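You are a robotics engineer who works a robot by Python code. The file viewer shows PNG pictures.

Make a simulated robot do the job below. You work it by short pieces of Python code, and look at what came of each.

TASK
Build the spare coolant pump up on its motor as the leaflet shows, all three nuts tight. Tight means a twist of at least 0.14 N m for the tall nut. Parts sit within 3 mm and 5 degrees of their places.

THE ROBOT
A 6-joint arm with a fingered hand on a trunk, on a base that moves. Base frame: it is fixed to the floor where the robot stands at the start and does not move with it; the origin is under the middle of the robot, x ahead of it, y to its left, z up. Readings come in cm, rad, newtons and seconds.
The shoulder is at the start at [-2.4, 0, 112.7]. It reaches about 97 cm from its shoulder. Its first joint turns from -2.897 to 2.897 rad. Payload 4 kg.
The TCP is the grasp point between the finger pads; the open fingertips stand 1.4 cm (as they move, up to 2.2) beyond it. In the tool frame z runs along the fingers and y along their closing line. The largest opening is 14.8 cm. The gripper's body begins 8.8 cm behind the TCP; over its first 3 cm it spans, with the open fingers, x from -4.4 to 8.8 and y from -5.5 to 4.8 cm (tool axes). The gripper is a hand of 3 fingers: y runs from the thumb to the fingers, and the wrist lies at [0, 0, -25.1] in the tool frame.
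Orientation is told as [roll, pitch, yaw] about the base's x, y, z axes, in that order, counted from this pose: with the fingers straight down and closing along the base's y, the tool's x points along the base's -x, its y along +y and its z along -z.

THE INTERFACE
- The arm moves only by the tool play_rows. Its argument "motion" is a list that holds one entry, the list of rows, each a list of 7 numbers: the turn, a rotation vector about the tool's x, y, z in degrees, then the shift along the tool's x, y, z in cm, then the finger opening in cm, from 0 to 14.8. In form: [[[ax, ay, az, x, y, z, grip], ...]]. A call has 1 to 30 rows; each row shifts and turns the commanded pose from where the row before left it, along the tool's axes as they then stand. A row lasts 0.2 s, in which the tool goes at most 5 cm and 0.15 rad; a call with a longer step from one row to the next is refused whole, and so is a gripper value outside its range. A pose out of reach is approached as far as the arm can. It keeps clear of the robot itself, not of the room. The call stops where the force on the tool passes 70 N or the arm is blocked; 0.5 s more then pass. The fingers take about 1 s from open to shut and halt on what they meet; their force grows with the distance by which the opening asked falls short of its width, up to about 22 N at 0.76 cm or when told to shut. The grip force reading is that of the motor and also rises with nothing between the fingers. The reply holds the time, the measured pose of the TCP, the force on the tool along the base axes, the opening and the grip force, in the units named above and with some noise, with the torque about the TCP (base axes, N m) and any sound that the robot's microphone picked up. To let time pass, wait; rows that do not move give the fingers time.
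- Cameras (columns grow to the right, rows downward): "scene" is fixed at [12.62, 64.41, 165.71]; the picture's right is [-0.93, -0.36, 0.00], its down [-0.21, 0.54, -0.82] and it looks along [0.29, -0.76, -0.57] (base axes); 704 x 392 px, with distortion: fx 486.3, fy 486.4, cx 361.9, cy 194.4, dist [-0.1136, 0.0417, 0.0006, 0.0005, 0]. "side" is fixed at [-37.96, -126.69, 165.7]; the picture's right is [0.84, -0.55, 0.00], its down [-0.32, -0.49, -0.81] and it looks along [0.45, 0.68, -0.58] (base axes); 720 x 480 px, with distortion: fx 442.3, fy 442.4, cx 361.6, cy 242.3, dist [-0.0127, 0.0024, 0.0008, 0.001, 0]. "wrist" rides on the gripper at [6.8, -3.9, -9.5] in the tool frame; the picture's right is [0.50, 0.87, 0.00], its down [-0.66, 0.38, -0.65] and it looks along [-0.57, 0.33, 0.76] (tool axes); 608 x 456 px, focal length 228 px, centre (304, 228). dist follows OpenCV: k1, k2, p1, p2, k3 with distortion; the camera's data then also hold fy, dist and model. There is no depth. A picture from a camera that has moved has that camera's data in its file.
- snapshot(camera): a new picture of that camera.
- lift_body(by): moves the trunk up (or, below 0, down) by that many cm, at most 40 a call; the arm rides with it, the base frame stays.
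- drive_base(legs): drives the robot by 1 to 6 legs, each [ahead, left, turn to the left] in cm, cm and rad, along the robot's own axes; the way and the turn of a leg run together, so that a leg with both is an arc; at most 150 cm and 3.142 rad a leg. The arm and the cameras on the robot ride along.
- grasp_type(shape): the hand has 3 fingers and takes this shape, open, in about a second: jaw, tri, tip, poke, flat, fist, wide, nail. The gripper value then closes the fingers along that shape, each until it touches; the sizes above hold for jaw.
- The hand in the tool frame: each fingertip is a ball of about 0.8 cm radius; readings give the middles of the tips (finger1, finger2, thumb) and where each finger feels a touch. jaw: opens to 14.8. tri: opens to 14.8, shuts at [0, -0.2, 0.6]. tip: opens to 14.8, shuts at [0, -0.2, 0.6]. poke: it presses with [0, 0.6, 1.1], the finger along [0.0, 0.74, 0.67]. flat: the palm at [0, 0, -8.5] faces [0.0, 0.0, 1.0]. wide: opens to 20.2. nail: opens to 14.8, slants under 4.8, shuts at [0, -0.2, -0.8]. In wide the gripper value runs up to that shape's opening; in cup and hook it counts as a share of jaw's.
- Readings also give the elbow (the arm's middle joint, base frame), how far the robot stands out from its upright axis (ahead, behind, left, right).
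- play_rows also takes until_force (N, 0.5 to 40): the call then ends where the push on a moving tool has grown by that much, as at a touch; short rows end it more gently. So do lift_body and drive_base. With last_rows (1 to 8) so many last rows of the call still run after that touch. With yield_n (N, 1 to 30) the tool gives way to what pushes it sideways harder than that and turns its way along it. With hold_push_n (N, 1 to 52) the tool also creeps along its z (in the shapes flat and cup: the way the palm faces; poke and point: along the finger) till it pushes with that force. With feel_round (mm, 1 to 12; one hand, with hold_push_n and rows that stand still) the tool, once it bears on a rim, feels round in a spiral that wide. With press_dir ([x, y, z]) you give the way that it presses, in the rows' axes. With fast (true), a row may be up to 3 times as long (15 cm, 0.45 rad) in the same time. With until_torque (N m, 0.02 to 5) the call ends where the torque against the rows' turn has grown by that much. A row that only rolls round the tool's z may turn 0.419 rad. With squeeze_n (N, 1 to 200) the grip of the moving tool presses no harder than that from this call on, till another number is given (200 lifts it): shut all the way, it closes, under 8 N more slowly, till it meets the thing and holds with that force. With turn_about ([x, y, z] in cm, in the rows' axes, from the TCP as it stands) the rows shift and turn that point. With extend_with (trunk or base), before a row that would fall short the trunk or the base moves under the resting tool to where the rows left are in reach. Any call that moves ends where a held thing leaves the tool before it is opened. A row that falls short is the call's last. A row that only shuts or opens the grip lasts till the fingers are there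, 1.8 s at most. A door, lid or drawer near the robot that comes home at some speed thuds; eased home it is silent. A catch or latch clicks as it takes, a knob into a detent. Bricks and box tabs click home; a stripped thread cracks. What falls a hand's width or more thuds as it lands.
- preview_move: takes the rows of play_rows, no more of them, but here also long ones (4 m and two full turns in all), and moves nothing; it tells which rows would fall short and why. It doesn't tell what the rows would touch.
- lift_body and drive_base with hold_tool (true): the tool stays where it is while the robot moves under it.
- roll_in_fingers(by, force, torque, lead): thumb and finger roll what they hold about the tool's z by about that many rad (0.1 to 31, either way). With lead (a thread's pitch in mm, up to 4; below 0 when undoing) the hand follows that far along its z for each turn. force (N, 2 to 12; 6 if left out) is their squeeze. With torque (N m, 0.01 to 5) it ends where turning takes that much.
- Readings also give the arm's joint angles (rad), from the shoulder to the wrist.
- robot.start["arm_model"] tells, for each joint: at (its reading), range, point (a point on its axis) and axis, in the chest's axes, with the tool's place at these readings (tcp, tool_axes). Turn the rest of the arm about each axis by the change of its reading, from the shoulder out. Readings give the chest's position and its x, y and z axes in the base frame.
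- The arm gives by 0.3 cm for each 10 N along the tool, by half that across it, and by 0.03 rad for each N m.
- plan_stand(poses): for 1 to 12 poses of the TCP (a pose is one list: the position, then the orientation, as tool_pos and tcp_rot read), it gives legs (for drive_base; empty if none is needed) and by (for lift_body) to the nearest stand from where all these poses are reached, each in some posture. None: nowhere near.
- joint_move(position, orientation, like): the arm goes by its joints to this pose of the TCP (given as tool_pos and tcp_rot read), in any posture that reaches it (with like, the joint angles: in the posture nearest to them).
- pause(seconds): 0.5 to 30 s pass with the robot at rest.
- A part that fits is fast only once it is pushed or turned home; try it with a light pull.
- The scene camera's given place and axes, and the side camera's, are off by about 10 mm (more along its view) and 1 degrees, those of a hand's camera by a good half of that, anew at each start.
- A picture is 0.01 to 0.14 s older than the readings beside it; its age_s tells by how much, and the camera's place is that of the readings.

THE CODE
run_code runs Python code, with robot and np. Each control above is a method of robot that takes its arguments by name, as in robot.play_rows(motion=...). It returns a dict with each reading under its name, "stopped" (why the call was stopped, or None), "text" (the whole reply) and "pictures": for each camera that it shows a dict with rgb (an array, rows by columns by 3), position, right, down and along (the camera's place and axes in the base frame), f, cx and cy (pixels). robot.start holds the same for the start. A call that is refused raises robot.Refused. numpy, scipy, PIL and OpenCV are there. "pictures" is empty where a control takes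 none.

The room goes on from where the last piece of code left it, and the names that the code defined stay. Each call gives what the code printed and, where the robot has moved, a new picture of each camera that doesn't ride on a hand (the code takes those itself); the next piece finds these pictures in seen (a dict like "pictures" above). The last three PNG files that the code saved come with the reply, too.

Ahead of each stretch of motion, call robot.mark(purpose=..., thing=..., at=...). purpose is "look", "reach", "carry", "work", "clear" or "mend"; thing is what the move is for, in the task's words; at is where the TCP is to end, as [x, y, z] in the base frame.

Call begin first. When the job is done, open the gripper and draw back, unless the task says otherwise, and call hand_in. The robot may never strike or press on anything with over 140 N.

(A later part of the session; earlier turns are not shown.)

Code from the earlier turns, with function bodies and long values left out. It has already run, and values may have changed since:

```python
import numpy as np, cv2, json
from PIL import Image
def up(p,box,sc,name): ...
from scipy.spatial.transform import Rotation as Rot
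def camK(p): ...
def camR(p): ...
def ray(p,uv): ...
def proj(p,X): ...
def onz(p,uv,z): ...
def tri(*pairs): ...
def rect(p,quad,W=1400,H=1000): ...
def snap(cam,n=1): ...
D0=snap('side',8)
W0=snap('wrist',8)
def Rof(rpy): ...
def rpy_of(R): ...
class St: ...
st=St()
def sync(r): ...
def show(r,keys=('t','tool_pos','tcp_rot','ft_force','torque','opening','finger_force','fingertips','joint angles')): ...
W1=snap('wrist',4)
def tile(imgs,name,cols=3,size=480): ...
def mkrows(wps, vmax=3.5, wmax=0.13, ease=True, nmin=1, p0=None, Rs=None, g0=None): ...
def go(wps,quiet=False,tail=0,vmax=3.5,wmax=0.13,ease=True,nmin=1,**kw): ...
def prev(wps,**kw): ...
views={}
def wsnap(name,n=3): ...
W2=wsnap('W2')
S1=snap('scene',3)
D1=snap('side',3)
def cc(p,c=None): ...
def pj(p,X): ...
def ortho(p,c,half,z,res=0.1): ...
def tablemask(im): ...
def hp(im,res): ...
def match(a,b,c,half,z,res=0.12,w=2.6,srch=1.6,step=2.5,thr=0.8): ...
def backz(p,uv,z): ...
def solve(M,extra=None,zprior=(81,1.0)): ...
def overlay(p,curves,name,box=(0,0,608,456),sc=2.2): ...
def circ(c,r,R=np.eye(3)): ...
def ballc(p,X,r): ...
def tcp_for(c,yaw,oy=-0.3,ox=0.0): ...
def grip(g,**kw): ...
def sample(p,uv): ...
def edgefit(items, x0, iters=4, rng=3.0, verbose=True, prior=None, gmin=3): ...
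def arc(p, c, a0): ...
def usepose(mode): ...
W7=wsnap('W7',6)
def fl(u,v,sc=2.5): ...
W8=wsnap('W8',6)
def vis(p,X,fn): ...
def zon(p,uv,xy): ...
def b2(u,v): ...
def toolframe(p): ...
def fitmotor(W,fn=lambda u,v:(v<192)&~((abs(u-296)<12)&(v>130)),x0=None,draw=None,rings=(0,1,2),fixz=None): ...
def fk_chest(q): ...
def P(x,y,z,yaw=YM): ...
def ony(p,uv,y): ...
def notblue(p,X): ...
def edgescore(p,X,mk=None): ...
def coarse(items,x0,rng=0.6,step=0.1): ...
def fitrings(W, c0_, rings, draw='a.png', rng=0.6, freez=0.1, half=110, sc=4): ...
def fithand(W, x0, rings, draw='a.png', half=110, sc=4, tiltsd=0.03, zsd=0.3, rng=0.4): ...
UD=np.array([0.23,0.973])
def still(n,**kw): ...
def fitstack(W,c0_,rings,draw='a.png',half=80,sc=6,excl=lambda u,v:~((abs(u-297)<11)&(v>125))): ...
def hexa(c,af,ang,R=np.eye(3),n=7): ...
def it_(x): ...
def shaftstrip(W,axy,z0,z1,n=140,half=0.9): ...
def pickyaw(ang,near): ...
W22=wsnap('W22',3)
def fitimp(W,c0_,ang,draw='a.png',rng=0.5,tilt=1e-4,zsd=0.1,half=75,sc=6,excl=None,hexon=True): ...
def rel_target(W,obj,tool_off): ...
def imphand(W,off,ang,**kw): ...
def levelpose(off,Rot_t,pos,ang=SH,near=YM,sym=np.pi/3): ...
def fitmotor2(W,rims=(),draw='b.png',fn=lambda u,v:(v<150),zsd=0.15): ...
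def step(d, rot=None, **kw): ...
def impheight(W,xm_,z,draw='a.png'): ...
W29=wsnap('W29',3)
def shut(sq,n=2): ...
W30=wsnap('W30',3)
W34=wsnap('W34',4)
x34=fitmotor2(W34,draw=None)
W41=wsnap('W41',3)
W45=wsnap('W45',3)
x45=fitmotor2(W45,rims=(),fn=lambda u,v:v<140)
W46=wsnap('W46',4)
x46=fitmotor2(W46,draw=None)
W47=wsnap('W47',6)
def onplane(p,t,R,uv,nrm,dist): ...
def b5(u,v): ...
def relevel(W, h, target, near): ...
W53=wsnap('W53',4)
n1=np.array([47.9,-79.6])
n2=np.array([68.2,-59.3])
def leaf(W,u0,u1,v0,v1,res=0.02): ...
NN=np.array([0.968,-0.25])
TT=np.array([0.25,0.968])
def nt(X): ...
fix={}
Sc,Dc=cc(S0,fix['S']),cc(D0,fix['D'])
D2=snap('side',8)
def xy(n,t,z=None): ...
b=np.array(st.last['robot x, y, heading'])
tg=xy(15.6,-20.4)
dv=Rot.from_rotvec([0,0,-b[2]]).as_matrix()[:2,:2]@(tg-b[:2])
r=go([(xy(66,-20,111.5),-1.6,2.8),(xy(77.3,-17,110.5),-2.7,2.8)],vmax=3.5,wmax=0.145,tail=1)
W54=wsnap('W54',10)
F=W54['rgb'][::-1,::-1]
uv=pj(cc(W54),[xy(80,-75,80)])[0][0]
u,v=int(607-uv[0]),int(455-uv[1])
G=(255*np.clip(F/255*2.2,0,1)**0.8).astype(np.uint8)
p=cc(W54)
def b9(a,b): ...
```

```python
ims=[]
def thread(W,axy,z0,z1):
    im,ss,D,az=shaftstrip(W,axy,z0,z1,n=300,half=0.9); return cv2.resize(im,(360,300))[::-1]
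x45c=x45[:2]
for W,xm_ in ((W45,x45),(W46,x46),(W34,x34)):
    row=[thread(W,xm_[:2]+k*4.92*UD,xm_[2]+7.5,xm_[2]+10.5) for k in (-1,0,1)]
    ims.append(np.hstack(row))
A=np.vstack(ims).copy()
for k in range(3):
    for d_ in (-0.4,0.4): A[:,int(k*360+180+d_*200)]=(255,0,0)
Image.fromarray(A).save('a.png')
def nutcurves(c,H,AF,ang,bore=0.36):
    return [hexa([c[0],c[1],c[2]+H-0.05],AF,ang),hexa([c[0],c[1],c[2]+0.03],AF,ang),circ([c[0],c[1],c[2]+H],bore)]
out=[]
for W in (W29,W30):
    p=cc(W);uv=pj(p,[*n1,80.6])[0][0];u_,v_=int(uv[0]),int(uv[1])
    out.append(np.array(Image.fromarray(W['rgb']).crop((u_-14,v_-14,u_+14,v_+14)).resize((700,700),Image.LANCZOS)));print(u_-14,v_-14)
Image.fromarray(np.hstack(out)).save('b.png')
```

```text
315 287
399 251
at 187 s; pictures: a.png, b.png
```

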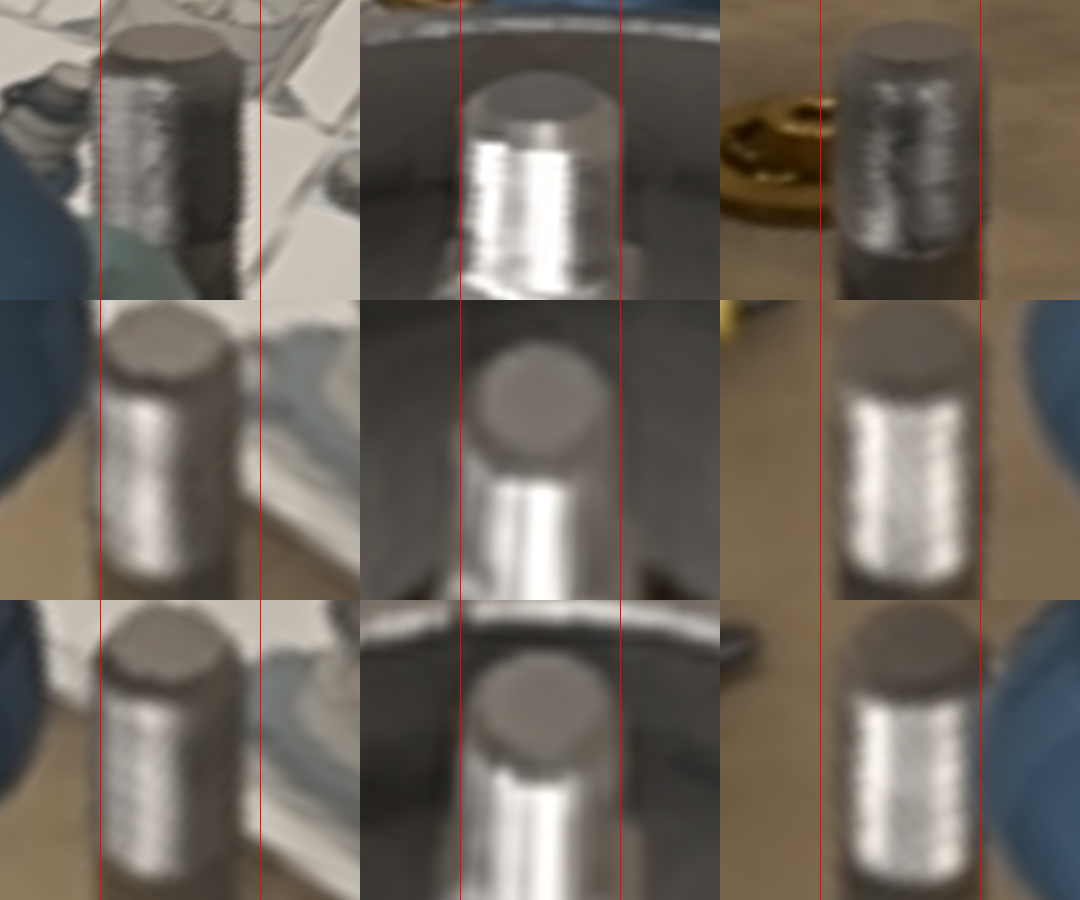

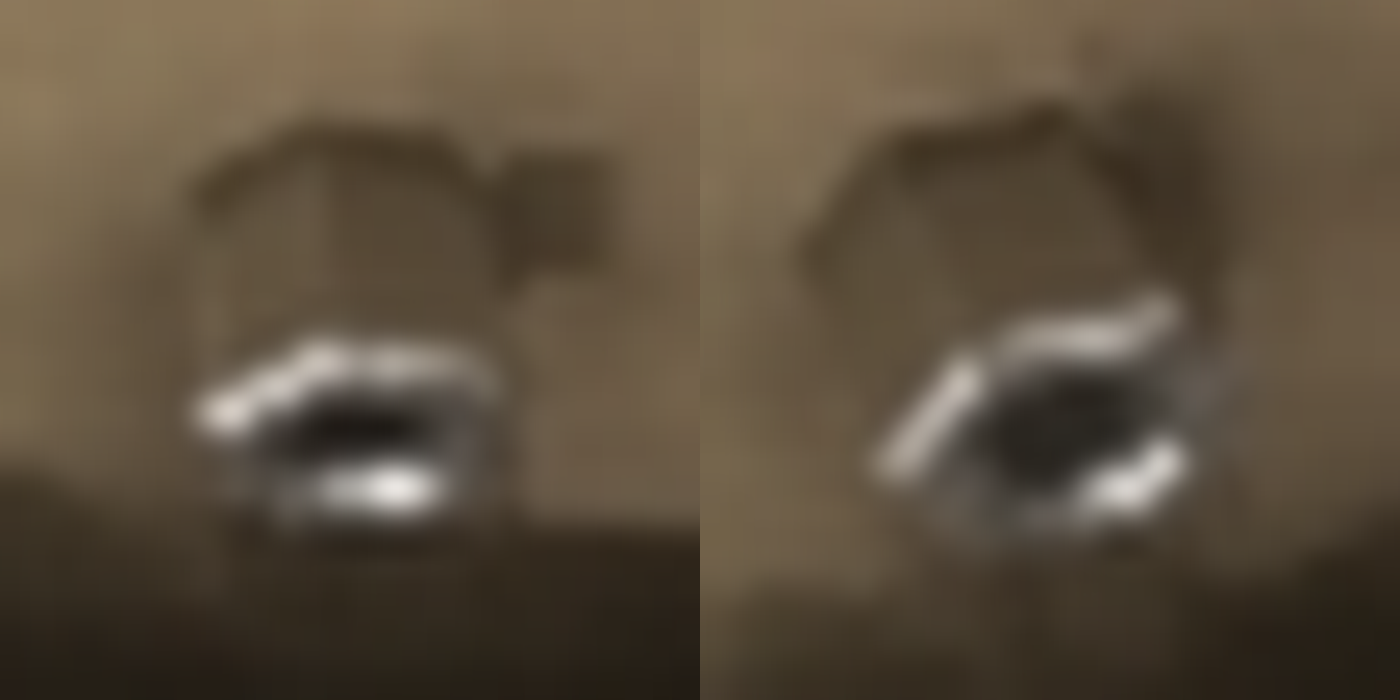

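```python
def hgt(W,org,sc,bot,top):
    p=cc(W);f=lambda q:(org[0]+(q[0]+.5)/sc-.5,org[1]+(q[1]+.5)/sc-.5)
    B=backz(p,f(bot),80)[0];z,e=zon(p,f(top),B[:2]);return B,round(z-80,2),e
print(hgt(W29,(315,287),25,(315,125),(320,355)))
print(hgt(W30,(399,251),25,(190,135),(268,378)))
print(hgt(W30,(399,251),25,(360,108),(455,315)))
out=[]
for W in (W7,W1,W0):
    p=cc(W);uv=pj(p,[*n2,80.6])[0][0];u_,v_=int(uv[0]),int(uv[1])
    a=np.array(Image.fromarray(W['rgb']).crop((u_-8,v_-8,u_+8,v_+8)).resize((480,480),Image.LANCZOS)).astype(float);out.append(np.clip((a-30)*2,0,255).astype(np.uint8));print(u_-8,v_-8)
Image.fromarray(np.hstack(out)).save('b.png')
for nm,W in views.items():
    if 'position' in W:
        uv,dep=pj(cc(W),[*n2,80.6]);uv=uv[0]
        if dep[0]>0 and 0<uv[0]<608 and 0<uv[1]<456: print(nm,uv.round(0),dep.round(0),end='; ')
```

```text
(array([ 46.78, -79.44,  80.  ]), np.float64(1.14), array([ 0.68, -0.07]))
(array([ 46.76, -79.35,  80.  ]), np.float64(1.23), array([ 1.18, -0.55]))
(array([ 47.21, -78.84,  80.  ]), np.float64(1.1), array([ 0.28, -0.14]))
155 261
356 310
92 271
W0 [101. 279.] [82.]; W1 [364. 318.] [58.]; W2 [524. 360.] [38.]; W2b [524. 360.] [38.]; W3 [590. 373.] [31.]; W6 [591. 370.] [31.]; W7 [164. 270.] [55.]; W8 [ 86. 254.] [51.]; W9 [ 72. 267.] [48.]; W10 [ 43. 297.] [42.]; W11 [ 43. 297.] [42.]; W12 [ 86. 254.] [51.]; W13 [483. 313.] [49.]; W14 [542. 366.] [39.]; W15 [556. 390.] [37.]; W16 [534. 357.] [40.]; W17 [ 95. 249.] [52.]; W18 [ 56. 286.] [45.]; W19 [ 51. 293.] [44.]; W20 [ 49. 292.] [43.]; W21 [ 89. 250.] [51.]; W22 [290. 387.] [45.]; W23 [291. 409.] [42.]; W24 [291. 377.] [46.]; W25 [ 92. 255.] [52.]; W26 [ 80. 267.] [49.]; W27 [ 56. 291.] [44.]; W28 [ 89. 252.] [52.]; W29 [502. 344.] [33.]; W31 [ 91. 249.] [52.]; W32 [ 63.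 279.] [46.]; W33 [ 59. 282.] [45.]; W34 [ 89. 251.] [52.]; W35 [318. 369.] [40.]; W36 [367. 357.] [39.]; W37 [102. 227.] [53.]; W38 [ 98. 230.] [53.]; W39 [ 78. 251.] [49.]; W40 [ 91. 252.] [52.]; W43 [ 90. 250.] [52.]; W44 [ 72. 268.] [48.]; W45 [ 68. 272.] [47.]; W46 [ 89. 249.] [52.]; W47 [169. 397.] [53.]; W48 [108. 387.] [49.]; W49 [108. 387.] [49.]; W53 [ 19. 201.] [44.]; W54 [356. 209.] [47.];
at 187 s; pictures: b.png
```

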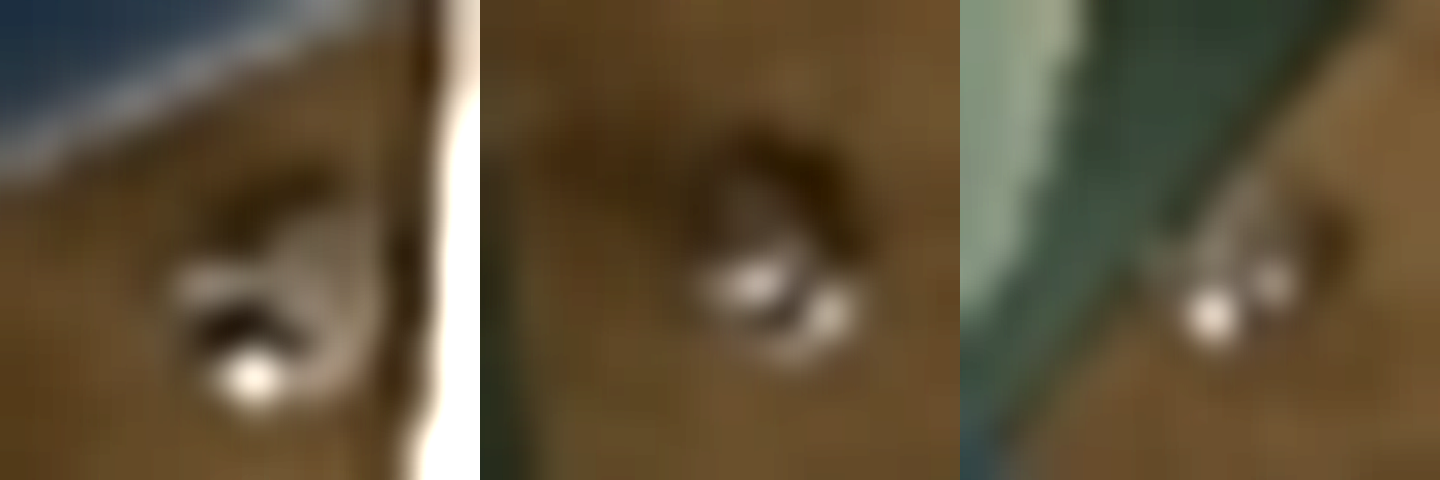

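```python
robot.mark(purpose='look',thing='tall nut',at=xy(77.3,-31.5,110.3).tolist())
r=go([(xy(77.3,-31.5,110.3),-2.7,2.8)],vmax=3.0,tail=1)
W55=wsnap('W55',10);usepose('pic')
F=W55['rgb'][::-1,::-1];G=(255*np.clip(F/255*1.6,0,1)**0.8).astype(np.uint8);Image.fromarray(G).resize((1520,1140),Image.BICUBIC).save('a.png')
print(nt(cc(W55)['position']))
S55=snap('scene',6);D55=snap('side',6);q55=dict(st.last)
up(G,(170,130,330,350),6,'b.png')
```

```text
stopped: None | t=188.7 tool_pos=[66.84, -49.84, 110.4] tcp_rot=[-0.002, 0.002, -2.696] ft_force=[-0.3, -0.7, 0.8] torque=[-0.01, 0.0, 0.0] opening=2.8 finger_force=0.1 fingertips=[[1.95, 1.11, 0.62], [-1.94, 1.23, 0.67], [-0.01, -2.15, 0.66]] joint angles=[0.192, 0.7, 0.0, 0.845, 0.028, 1.47, 0.689]
    ["joints allow a turn about the tool's z of: [2.269, -3.665]", 'stops so far: 1']
[ 80.1 -24.8 118.8]
at 189 s; pictures: scene, side, a.png, b.png
```

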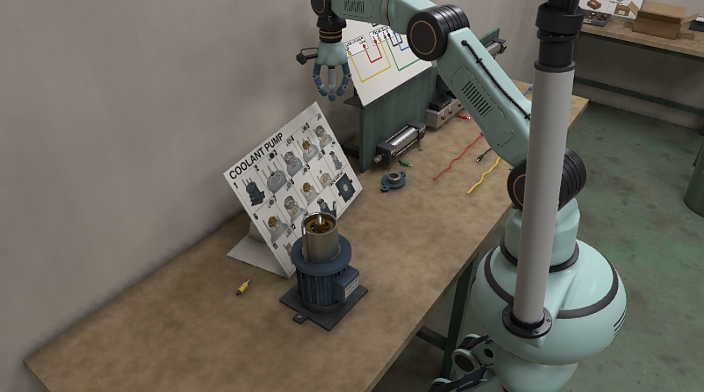

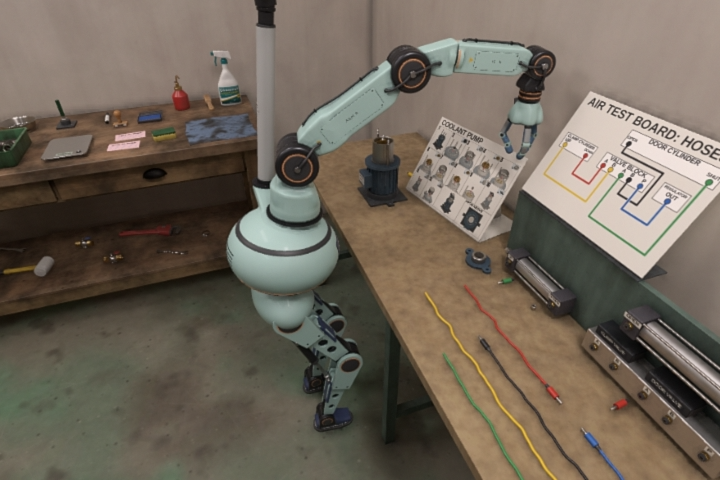

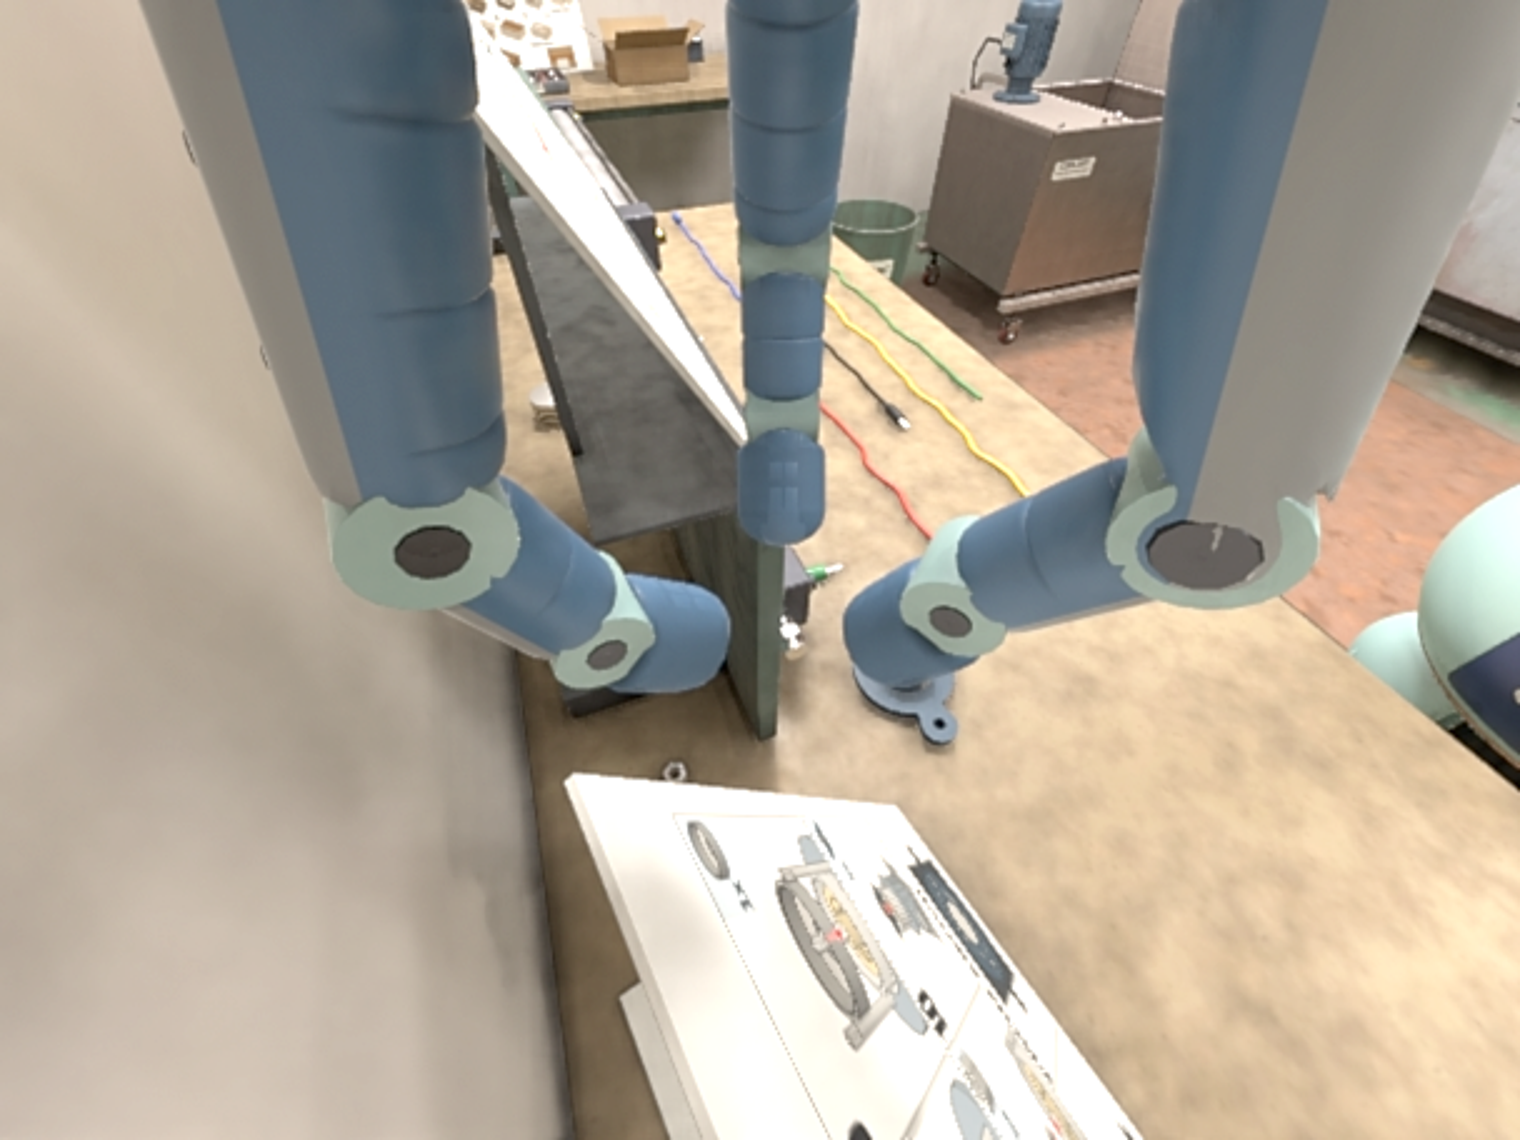

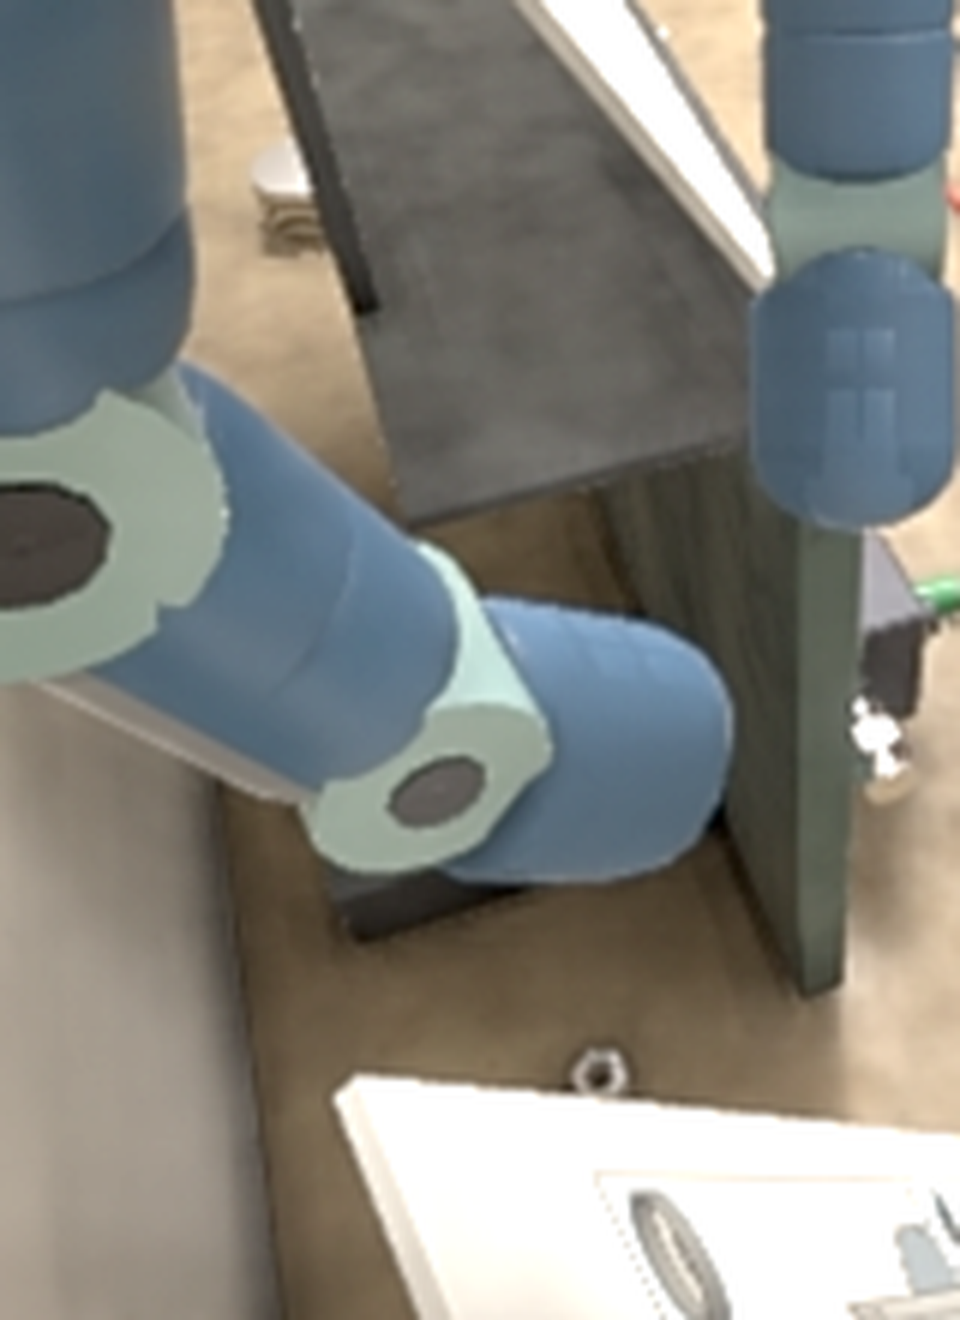

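```python
an=np.radians(13.4);NN=np.array([np.cos(an),-np.sin(an)]);TT=np.array([np.sin(an),np.cos(an)])
def nt(X): X=np.array(X);return np.round([X[:2]@NN,X[:2]@TT,X[2]],2)
p4_,p5_=cc(W54),cc(W55)
def b6(a,b): return (607-(170+(a+.5)/6-.5),455-(130+(b+.5)/6-.5))
def b9(a,b): return (607-(171+(a+.5)/9-.5),455-(99+(b+.5)/9-.5))
def T(name,*pr):
    X,e=tri(*pr);print(name,nt(X),e);return X
T('plate back corner',(p4_,b9(438,420)),(p5_,b6(410,527)),(Sc,(343.2,101.7)))
T('plate front corner',(p4_,b9(967,320)),(Dc,(521.5,190)))
T('support foot',(p4_,b9(405,247)),(p5_,b6(365,315)))
T('leaflet TR',(p4_,fl(518,418)),(p5_,b6(355,1077)),(cc(W7),fl(1129,123)),(Sc,(316,101)),(Dc,(528,158.2)))
T('leaflet BR',(p5_,fl(897,805)),(cc(W8),fl(1312,622)),(cc(W1),(825/2.2,621/2.2)))
T('nut2 top',(p5_,b6(600,1073)),(cc(W7),(155+8.4-.5,261+11.2-.5)),(cc(W1),(356+10.3-.5,310+10.2-.5)))
T('board end bottom front',(p5_,b6(843,988)),(cc(W1),(777/2.2,669/2.2)),(cc(W22),fl(680,165,2)))
T('board end top front',(p4_,b9(945,362)),(cc(W1),(823/2.2,938/2.2)))
print('board end bottom back',nt(backz(p5_,b6(803,995),80)[0]))
print('foot',nt(backz(p5_,b6(360,940),80)[0]),nt(backz(p5_,b6(520,888),80)[0]),zon(p5_,b6(338,900),backz(p5_,b6(360,940),80)[0][:2]))
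print('wall',[nt(backz(p5_,q,80)[0]) for q in (b6(220,790),b6(285,1310),fl(575,1130))],nt(backz(cc(W47),fl(0,845),80)[0]))
print('nut2',nt(backz(p5_,b6(600,1073),81.15)[0]))
print('strainer',nt(backz(p5_,b6(300,253),80)[0]),nt(backz(p4_,b9(385,445),80)[0]))
T('strainer left top',(p4_,b9(332,345)),(p5_,b6(252,178)))
for k,(a,b) in {'sign BL':((363.5,106),(522.5,188)),'sign BR':((432,66.5),(642.5,278)),'sign TL':((321.5,9.5),(590,91.5)),'door cyl left top front':((446,75.5),(622,313)),'door cyl left top back':((444.5,71),(646,305.5)),'board top right':((499.5,27.5),None)}.items():
    if b: T(k,(Sc,a),(Dc,b))
print('plate far corner',nt(onz(Dc,(667,272.5),102.6)),'board top right',nt(onz(Sc,(499.5,27.5),102.2)),'board top',nt(onz(Dc,(719,326),102.2)))
print('edge',nt(backz(cc(W2),(708/2.2,2),80)[0]),nt(backz(cc(W41),fl(1519,950),80)[0]),'legs',nt([23,-52,0]),nt([-3.2,-148.7,0]),'base',nt([*st.last['robot x, y, heading'][:2],0]))
```

```text
plate back corner [ 80.22 -42.72 102.82] [0.16, 0.13, 0.19]
plate front corner [ 72.29 -42.98 102.83] [0.37, 0.37]
support foot [ 80.01 -48.28 102.84] [0.1, 0.1]
leaflet TR [ 81.9  -32.24 106.5 ] [0.13, 0.18, 0.07, 0.17, 0.17]
leaflet BR [ 66.89 -34.67  80.6 ] [0.25, 0.14, 0.16]
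nut2 top [ 79.73 -41.74  81.24] [0.18, 0.11, 0.2]
board end bottom front [ 72.24 -42.14  80.38] [0.08, 0.4, 0.4]
board end top front [ 72.58 -42.15 102.31] [0.09, 0.09]
board end bottom back [ 73.48 -42.68  80.  ]
foot [ 85.52 -49.19  80.  ] [ 80.53 -49.17  80.  ] (np.float64(82.55939307185152), array([-0.05,  0.03]))
wall [array([ 89. , -56.3,  80. ]), array([ 88.96, -39.5 ,  80.  ]), array([ 88.98, -27.24,  80.  ])] [89.45 36.49 80.  ]
nut2 [ 79.75 -42.09  81.15]
strainer [ 82.55 -85.79  80.  ] [ 82.91 -85.16  80.  ]
strainer left top [ 83.82 -92.58  80.12] [0.02, 0.02]
sign BL [ 72.84 -43.04 103.52] [0.03, 0.03]
sign BR [ 72.57 -85.   103.32] [0.21, 0.21]
sign TL [ 87.63 -43.05 129.43] [0.01, 0.01]
door cyl left top front [ 67.2  -88.01  98.94] [1.26, 1.26]
door cyl left top back [ 69.71 -89.84 100.68] [0.07, 0.07]
plate far corner [ 80.44 -84.82 102.6 ] board top right [  72.74 -150.33  102.2 ] board top [  76.57 -100.02  102.2 ]
edge [ 27.58 -23.31  80.  ] [  27.17 -102.59   80.  ] legs [ 34.42 -45.25   0.  ] [  31.35 -145.39    0.  ] base [ 15.6  -21.04   0.  ]
at 189 s; pictures: none, as the robot has not moved
```

```python
def handview(C,c,tp,tR,w=13,z0=3,z1=-34,res=0.04):
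    C=cc(C,c);v=tp+tR@[0,0,-12]-C['position'];zt_=tR[:,2];e=np.cross(zt_,v);e/=np.linalg.norm(e)
    ss=np.arange(-w,w,res);zs=np.arange(z1,z0,res)
    X=tp+ss[None,:,None]*e+zs[:,None,None]*zt_
    uv=proj(C,X.reshape(-1,3)).reshape(len(zs),len(ss),2).astype(np.float32)
    im=cv2.remap(C['rgb'],uv[...,0],uv[...,1],cv2.INTER_LANCZOS4)
    for s_ in range(-10,11,5): im[::6,int((s_+w)/res)]=(255,255,0)
    for z_ in range(-30,1,5): im[int((z_-z1)/res),::6]=(255,255,0)
    et=tR.T@e;print('right in tool',np.degrees(np.arctan2(et[1],et[0])).round(0),'elev',np.degrees(np.arcsin(zt_@v/np.linalg.norm(v))).round(0),'dist',np.linalg.norm(v).round(0))
    return im
A=[handview(D0,fix['D'],W0['tp'],W0['tR']),handview(D1,fix['D'],W2['tp'],W2['tR']),handview(S1,fix['S'],W2['tp'],W2['tR'])]
B=[handview(D2,fix['D'],W53['tp'],W53['tR']),handview(D55,fix['D'],W55['tp'],W55['tR']),handview(S55,fix['S'],W55['tp'],W55['tR'])]
Image.fromarray(np.hstack(A)).save('a.png');Image.fromarray(np.hstack(B)).save('b.png')
```

```text
right in tool -169.0 elev 17.0 dist 106.0
right in tool 112.0 elev 32.0 dist 127.0
right in tool -109.0 elev 33.0 dist 122.0
right in tool -173.0 elev 17.0 dist 156.0
right in tool 80.0 elev 19.0 dist 138.0
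right in tool -180.0 elev 19.0 dist 133.0
at 189 s; pictures: a.png, b.png
```

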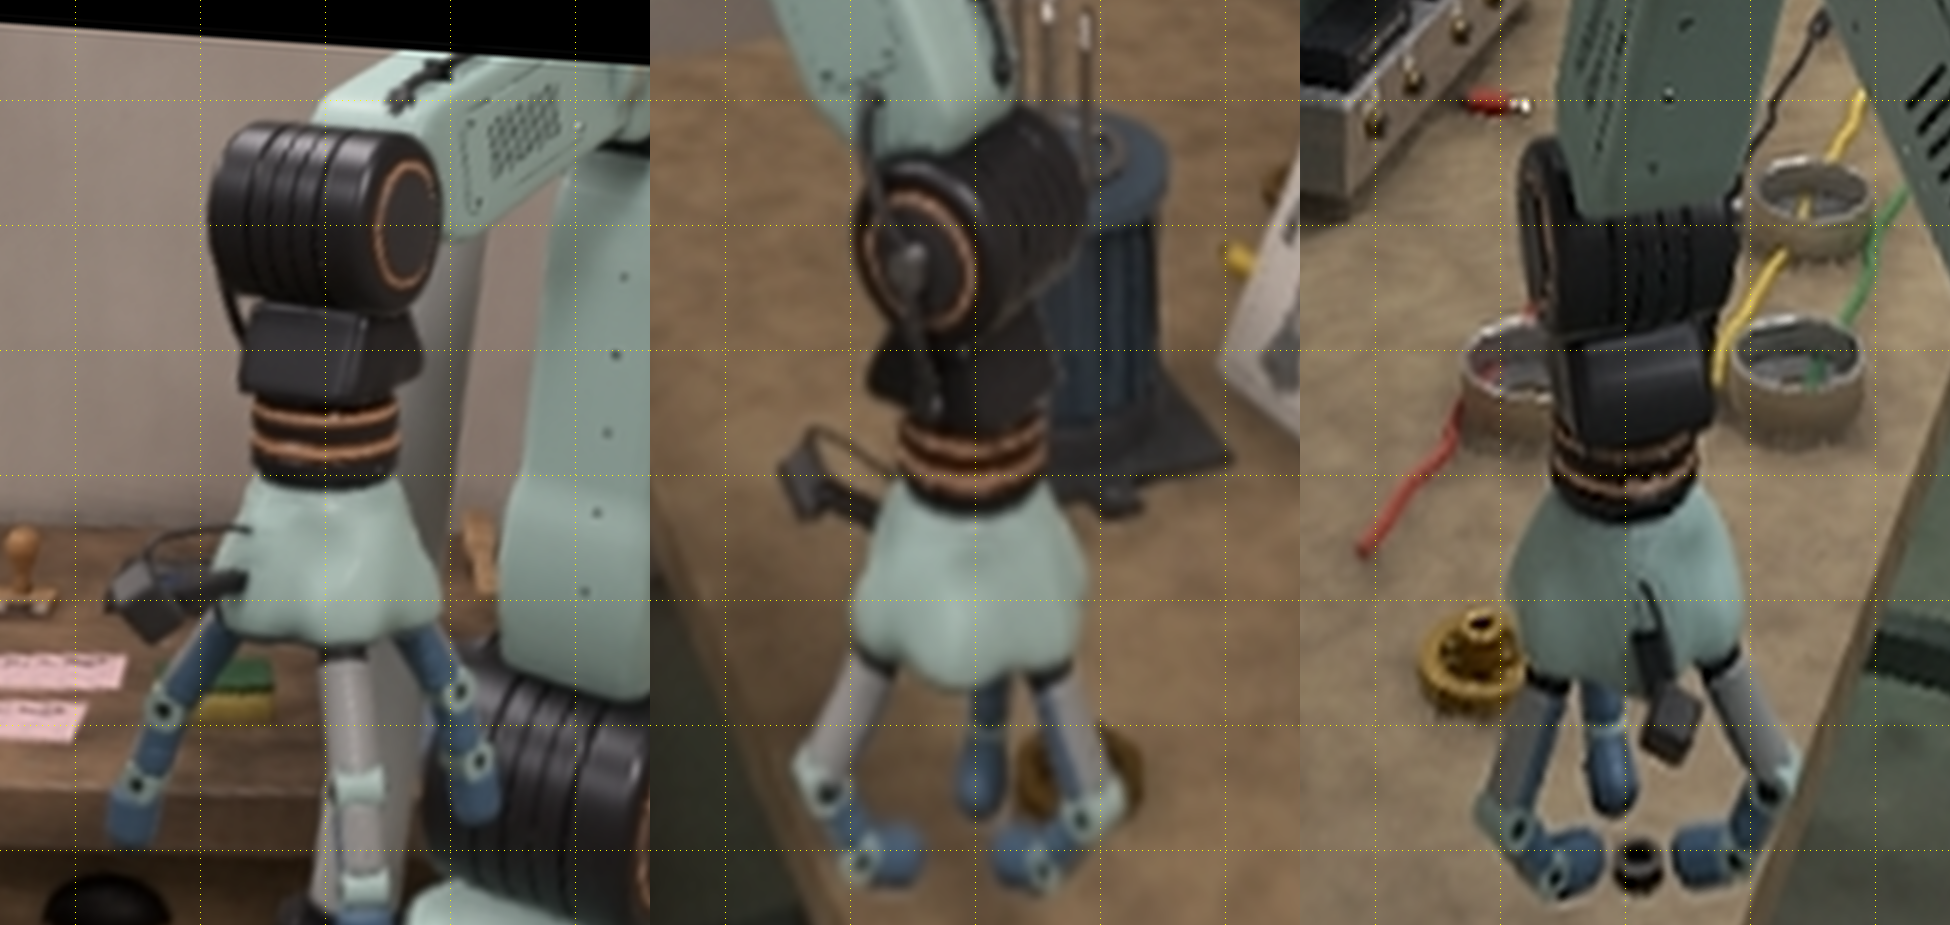

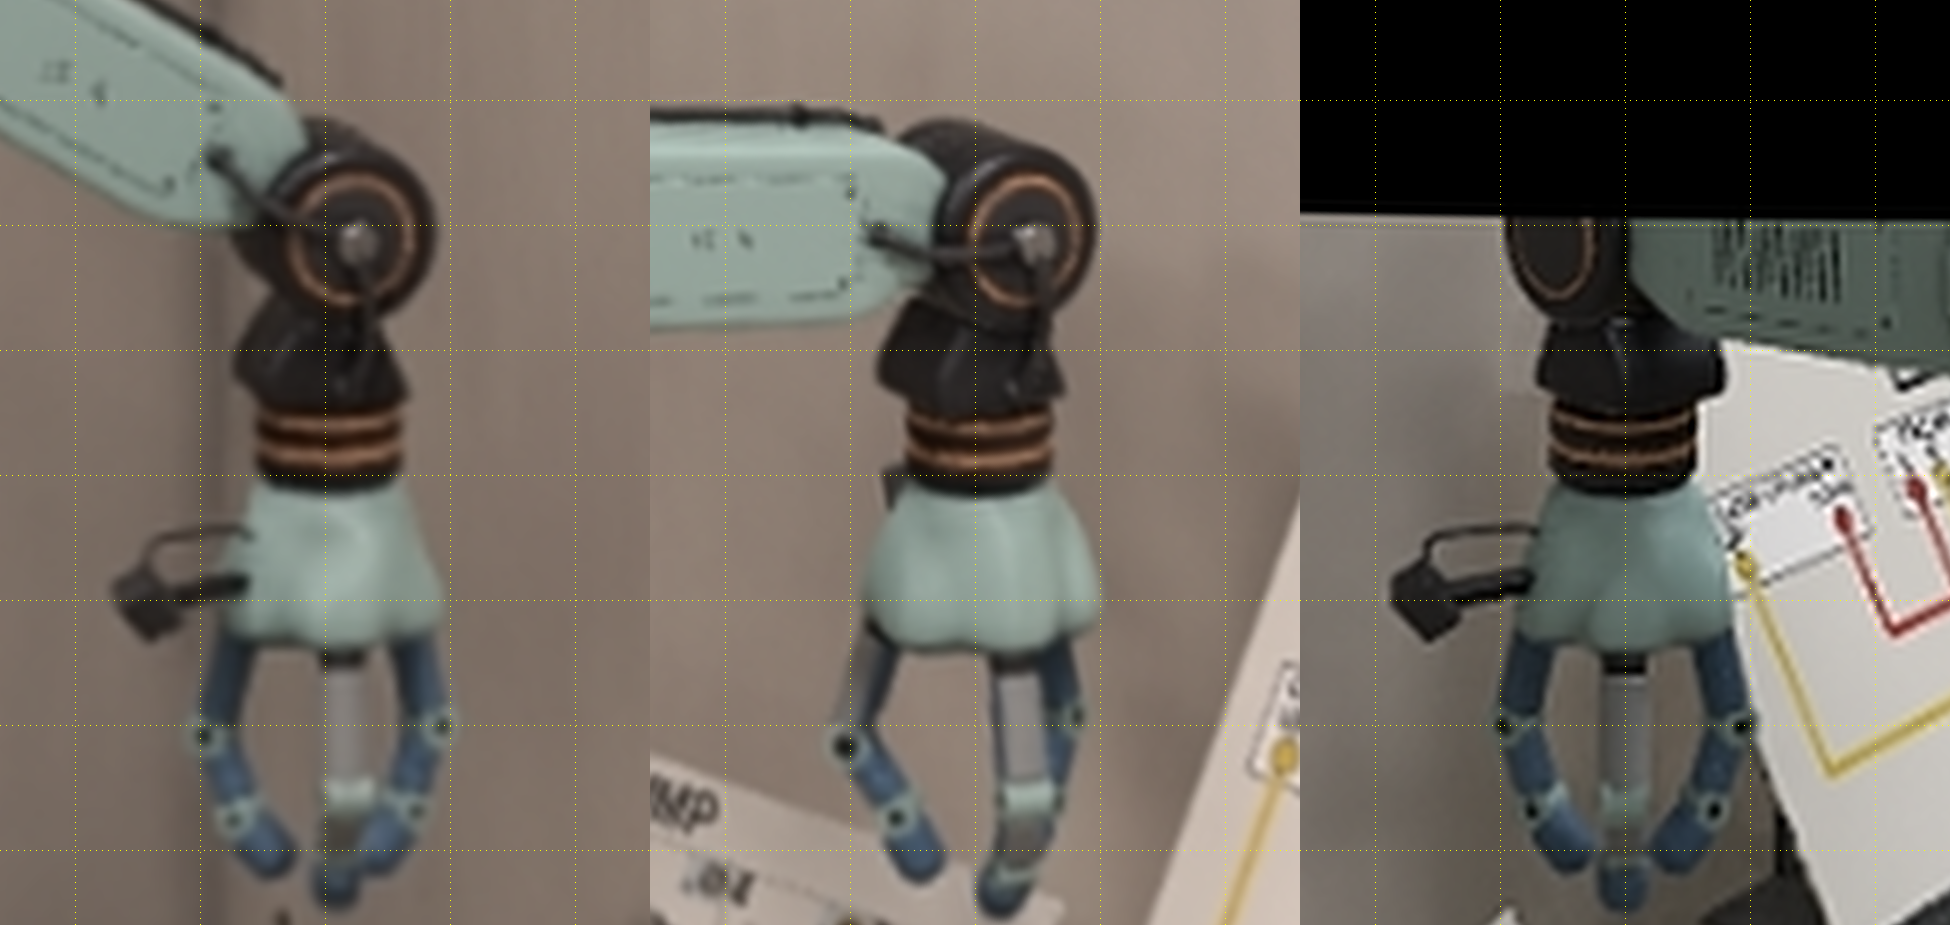

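```python
import inspect
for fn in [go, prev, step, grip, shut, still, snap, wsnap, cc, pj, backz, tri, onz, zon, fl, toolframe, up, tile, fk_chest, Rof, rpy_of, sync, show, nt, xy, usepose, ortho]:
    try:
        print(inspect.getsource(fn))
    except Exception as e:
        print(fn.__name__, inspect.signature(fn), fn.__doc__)
print(list(views.keys()))
```

```text
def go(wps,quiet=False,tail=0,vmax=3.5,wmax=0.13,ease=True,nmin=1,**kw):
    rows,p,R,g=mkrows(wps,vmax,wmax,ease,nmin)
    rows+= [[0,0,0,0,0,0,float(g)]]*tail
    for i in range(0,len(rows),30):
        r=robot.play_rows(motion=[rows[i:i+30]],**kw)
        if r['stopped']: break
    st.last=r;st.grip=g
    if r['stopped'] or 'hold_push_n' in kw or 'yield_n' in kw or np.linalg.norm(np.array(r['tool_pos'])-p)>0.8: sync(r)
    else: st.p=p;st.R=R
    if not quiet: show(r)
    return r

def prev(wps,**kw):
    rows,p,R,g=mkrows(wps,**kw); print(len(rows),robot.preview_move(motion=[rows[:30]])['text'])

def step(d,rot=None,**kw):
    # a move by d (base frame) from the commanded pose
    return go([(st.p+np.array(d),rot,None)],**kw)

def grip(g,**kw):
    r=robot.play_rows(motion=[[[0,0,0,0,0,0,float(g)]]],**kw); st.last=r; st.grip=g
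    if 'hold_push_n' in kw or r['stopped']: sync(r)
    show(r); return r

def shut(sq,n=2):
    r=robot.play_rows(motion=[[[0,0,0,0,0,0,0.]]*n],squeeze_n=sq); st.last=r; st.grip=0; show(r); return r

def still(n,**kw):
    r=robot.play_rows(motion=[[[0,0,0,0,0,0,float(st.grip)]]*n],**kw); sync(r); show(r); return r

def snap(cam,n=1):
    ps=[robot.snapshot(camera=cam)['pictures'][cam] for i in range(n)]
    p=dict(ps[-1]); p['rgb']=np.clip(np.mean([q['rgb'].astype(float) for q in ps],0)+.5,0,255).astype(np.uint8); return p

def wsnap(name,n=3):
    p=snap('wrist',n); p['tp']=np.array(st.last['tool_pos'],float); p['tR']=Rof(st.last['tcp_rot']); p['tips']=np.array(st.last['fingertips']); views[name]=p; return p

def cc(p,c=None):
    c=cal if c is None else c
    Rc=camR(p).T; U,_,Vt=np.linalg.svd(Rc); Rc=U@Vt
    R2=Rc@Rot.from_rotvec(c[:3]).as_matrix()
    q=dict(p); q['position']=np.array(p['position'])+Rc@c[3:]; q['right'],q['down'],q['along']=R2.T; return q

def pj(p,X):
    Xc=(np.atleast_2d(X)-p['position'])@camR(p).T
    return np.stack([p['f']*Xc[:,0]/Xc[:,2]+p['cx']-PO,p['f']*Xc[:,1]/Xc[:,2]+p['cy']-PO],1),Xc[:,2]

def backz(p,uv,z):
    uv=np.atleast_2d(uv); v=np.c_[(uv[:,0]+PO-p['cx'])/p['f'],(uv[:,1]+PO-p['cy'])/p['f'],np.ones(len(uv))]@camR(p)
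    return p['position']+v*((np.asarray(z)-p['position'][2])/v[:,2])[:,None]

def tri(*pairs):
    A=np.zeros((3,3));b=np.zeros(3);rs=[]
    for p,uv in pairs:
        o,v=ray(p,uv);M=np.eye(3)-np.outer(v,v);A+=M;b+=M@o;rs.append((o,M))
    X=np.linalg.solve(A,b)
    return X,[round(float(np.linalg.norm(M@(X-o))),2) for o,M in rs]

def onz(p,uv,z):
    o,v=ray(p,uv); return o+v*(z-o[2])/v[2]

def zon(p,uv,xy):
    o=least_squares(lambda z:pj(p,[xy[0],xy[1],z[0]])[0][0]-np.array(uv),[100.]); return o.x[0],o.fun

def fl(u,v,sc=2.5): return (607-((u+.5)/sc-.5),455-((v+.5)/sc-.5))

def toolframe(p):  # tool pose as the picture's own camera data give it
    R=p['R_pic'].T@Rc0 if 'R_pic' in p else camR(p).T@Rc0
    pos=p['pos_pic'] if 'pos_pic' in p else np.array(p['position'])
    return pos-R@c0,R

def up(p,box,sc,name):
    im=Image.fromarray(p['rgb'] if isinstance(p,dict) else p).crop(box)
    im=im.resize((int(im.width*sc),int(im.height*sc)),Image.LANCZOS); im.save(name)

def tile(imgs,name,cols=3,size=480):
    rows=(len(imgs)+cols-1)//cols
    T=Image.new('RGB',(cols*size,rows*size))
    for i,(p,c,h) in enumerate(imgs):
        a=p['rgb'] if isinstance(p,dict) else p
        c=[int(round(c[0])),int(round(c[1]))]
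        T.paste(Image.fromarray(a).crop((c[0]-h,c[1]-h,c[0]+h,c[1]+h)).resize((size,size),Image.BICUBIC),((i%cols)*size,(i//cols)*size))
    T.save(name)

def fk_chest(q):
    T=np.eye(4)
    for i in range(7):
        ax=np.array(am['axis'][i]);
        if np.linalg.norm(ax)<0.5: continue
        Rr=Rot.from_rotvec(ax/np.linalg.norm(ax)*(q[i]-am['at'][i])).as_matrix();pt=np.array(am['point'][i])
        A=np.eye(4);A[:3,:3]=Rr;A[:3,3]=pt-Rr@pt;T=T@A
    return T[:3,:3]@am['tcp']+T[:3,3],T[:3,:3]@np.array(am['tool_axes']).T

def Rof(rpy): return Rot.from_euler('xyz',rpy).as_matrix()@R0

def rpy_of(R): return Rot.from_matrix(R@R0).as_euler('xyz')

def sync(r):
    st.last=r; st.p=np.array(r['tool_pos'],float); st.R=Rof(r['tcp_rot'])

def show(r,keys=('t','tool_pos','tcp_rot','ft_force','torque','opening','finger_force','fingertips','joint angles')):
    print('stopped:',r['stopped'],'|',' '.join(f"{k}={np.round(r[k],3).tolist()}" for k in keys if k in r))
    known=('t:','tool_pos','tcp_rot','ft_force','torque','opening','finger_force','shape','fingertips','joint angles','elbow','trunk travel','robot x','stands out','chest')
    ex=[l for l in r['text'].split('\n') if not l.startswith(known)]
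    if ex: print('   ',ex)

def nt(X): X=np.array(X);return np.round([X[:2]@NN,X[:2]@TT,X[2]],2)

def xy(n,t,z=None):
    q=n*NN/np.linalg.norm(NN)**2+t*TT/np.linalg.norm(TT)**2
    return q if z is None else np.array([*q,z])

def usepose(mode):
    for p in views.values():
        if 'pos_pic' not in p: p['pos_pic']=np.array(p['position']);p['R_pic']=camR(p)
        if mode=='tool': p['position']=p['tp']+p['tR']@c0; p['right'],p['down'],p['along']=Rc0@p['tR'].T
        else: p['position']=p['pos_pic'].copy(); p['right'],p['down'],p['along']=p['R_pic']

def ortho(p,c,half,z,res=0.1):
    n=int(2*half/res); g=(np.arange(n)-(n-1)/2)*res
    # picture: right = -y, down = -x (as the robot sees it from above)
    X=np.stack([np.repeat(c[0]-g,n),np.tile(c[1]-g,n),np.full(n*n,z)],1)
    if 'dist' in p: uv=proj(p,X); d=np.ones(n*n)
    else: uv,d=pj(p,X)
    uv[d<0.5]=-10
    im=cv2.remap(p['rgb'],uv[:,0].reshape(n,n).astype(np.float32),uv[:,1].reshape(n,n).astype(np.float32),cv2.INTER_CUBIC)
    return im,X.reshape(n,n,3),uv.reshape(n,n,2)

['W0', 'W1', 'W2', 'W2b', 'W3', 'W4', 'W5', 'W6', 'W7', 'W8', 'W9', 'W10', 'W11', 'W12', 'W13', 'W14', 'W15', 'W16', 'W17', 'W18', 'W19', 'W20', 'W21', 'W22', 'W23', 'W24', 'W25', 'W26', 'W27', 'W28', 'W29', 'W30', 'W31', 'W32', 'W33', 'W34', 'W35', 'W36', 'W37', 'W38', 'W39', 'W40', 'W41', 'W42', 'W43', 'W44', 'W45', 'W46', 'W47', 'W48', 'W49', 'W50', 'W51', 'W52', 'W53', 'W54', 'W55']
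at 189 s; pictures: none, as the robot has not moved
```

```python
S=snap('scene',6);D=snap('side',6)
up(S,(0,0,704,392),2.2,'S.png');up(D,(0,0,720,480),2,'D.png')
W=wsnap('W56',4);usepose('pic')
Image.fromarray(W['rgb'][::-1,::-1]).resize((1520,1140),Image.LANCZOS).save('W.png')
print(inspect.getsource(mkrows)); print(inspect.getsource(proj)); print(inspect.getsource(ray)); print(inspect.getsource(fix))
print(st.last['text'])
```

```text
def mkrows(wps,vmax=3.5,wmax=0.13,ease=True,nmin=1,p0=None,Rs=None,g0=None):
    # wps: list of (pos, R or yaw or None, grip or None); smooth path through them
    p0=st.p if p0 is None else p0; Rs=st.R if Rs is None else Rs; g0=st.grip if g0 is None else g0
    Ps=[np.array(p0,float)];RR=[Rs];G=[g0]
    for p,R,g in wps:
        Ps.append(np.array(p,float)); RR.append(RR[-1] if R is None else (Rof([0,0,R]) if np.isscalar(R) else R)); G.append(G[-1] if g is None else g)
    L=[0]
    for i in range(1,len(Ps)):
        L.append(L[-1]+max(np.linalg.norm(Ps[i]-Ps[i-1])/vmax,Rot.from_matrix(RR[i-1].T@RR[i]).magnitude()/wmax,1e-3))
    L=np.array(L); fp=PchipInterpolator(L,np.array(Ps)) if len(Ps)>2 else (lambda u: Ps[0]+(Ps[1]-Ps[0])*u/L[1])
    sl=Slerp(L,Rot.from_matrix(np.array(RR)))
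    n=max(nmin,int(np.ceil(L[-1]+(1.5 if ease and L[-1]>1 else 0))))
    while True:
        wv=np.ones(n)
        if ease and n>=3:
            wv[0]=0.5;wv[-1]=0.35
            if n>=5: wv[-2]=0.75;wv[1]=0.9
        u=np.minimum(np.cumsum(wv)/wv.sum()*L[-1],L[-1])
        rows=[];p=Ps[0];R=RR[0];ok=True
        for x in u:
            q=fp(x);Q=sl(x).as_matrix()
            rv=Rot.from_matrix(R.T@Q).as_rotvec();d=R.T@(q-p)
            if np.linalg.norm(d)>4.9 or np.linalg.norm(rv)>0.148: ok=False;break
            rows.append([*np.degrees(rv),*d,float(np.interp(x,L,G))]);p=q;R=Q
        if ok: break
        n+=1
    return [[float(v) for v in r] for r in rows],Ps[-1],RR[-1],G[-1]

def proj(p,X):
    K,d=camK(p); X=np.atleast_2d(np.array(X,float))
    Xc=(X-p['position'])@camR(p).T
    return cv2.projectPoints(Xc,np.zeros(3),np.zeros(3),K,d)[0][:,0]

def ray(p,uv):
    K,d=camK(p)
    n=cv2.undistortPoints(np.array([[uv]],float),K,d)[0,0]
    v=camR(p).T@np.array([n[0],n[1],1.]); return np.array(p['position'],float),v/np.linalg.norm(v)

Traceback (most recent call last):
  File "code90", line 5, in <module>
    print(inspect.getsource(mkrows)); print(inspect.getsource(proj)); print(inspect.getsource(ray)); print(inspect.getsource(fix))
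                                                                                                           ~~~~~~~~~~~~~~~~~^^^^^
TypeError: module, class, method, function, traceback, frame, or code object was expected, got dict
at 189 s; pictures: S.png, D.png, W.png
```

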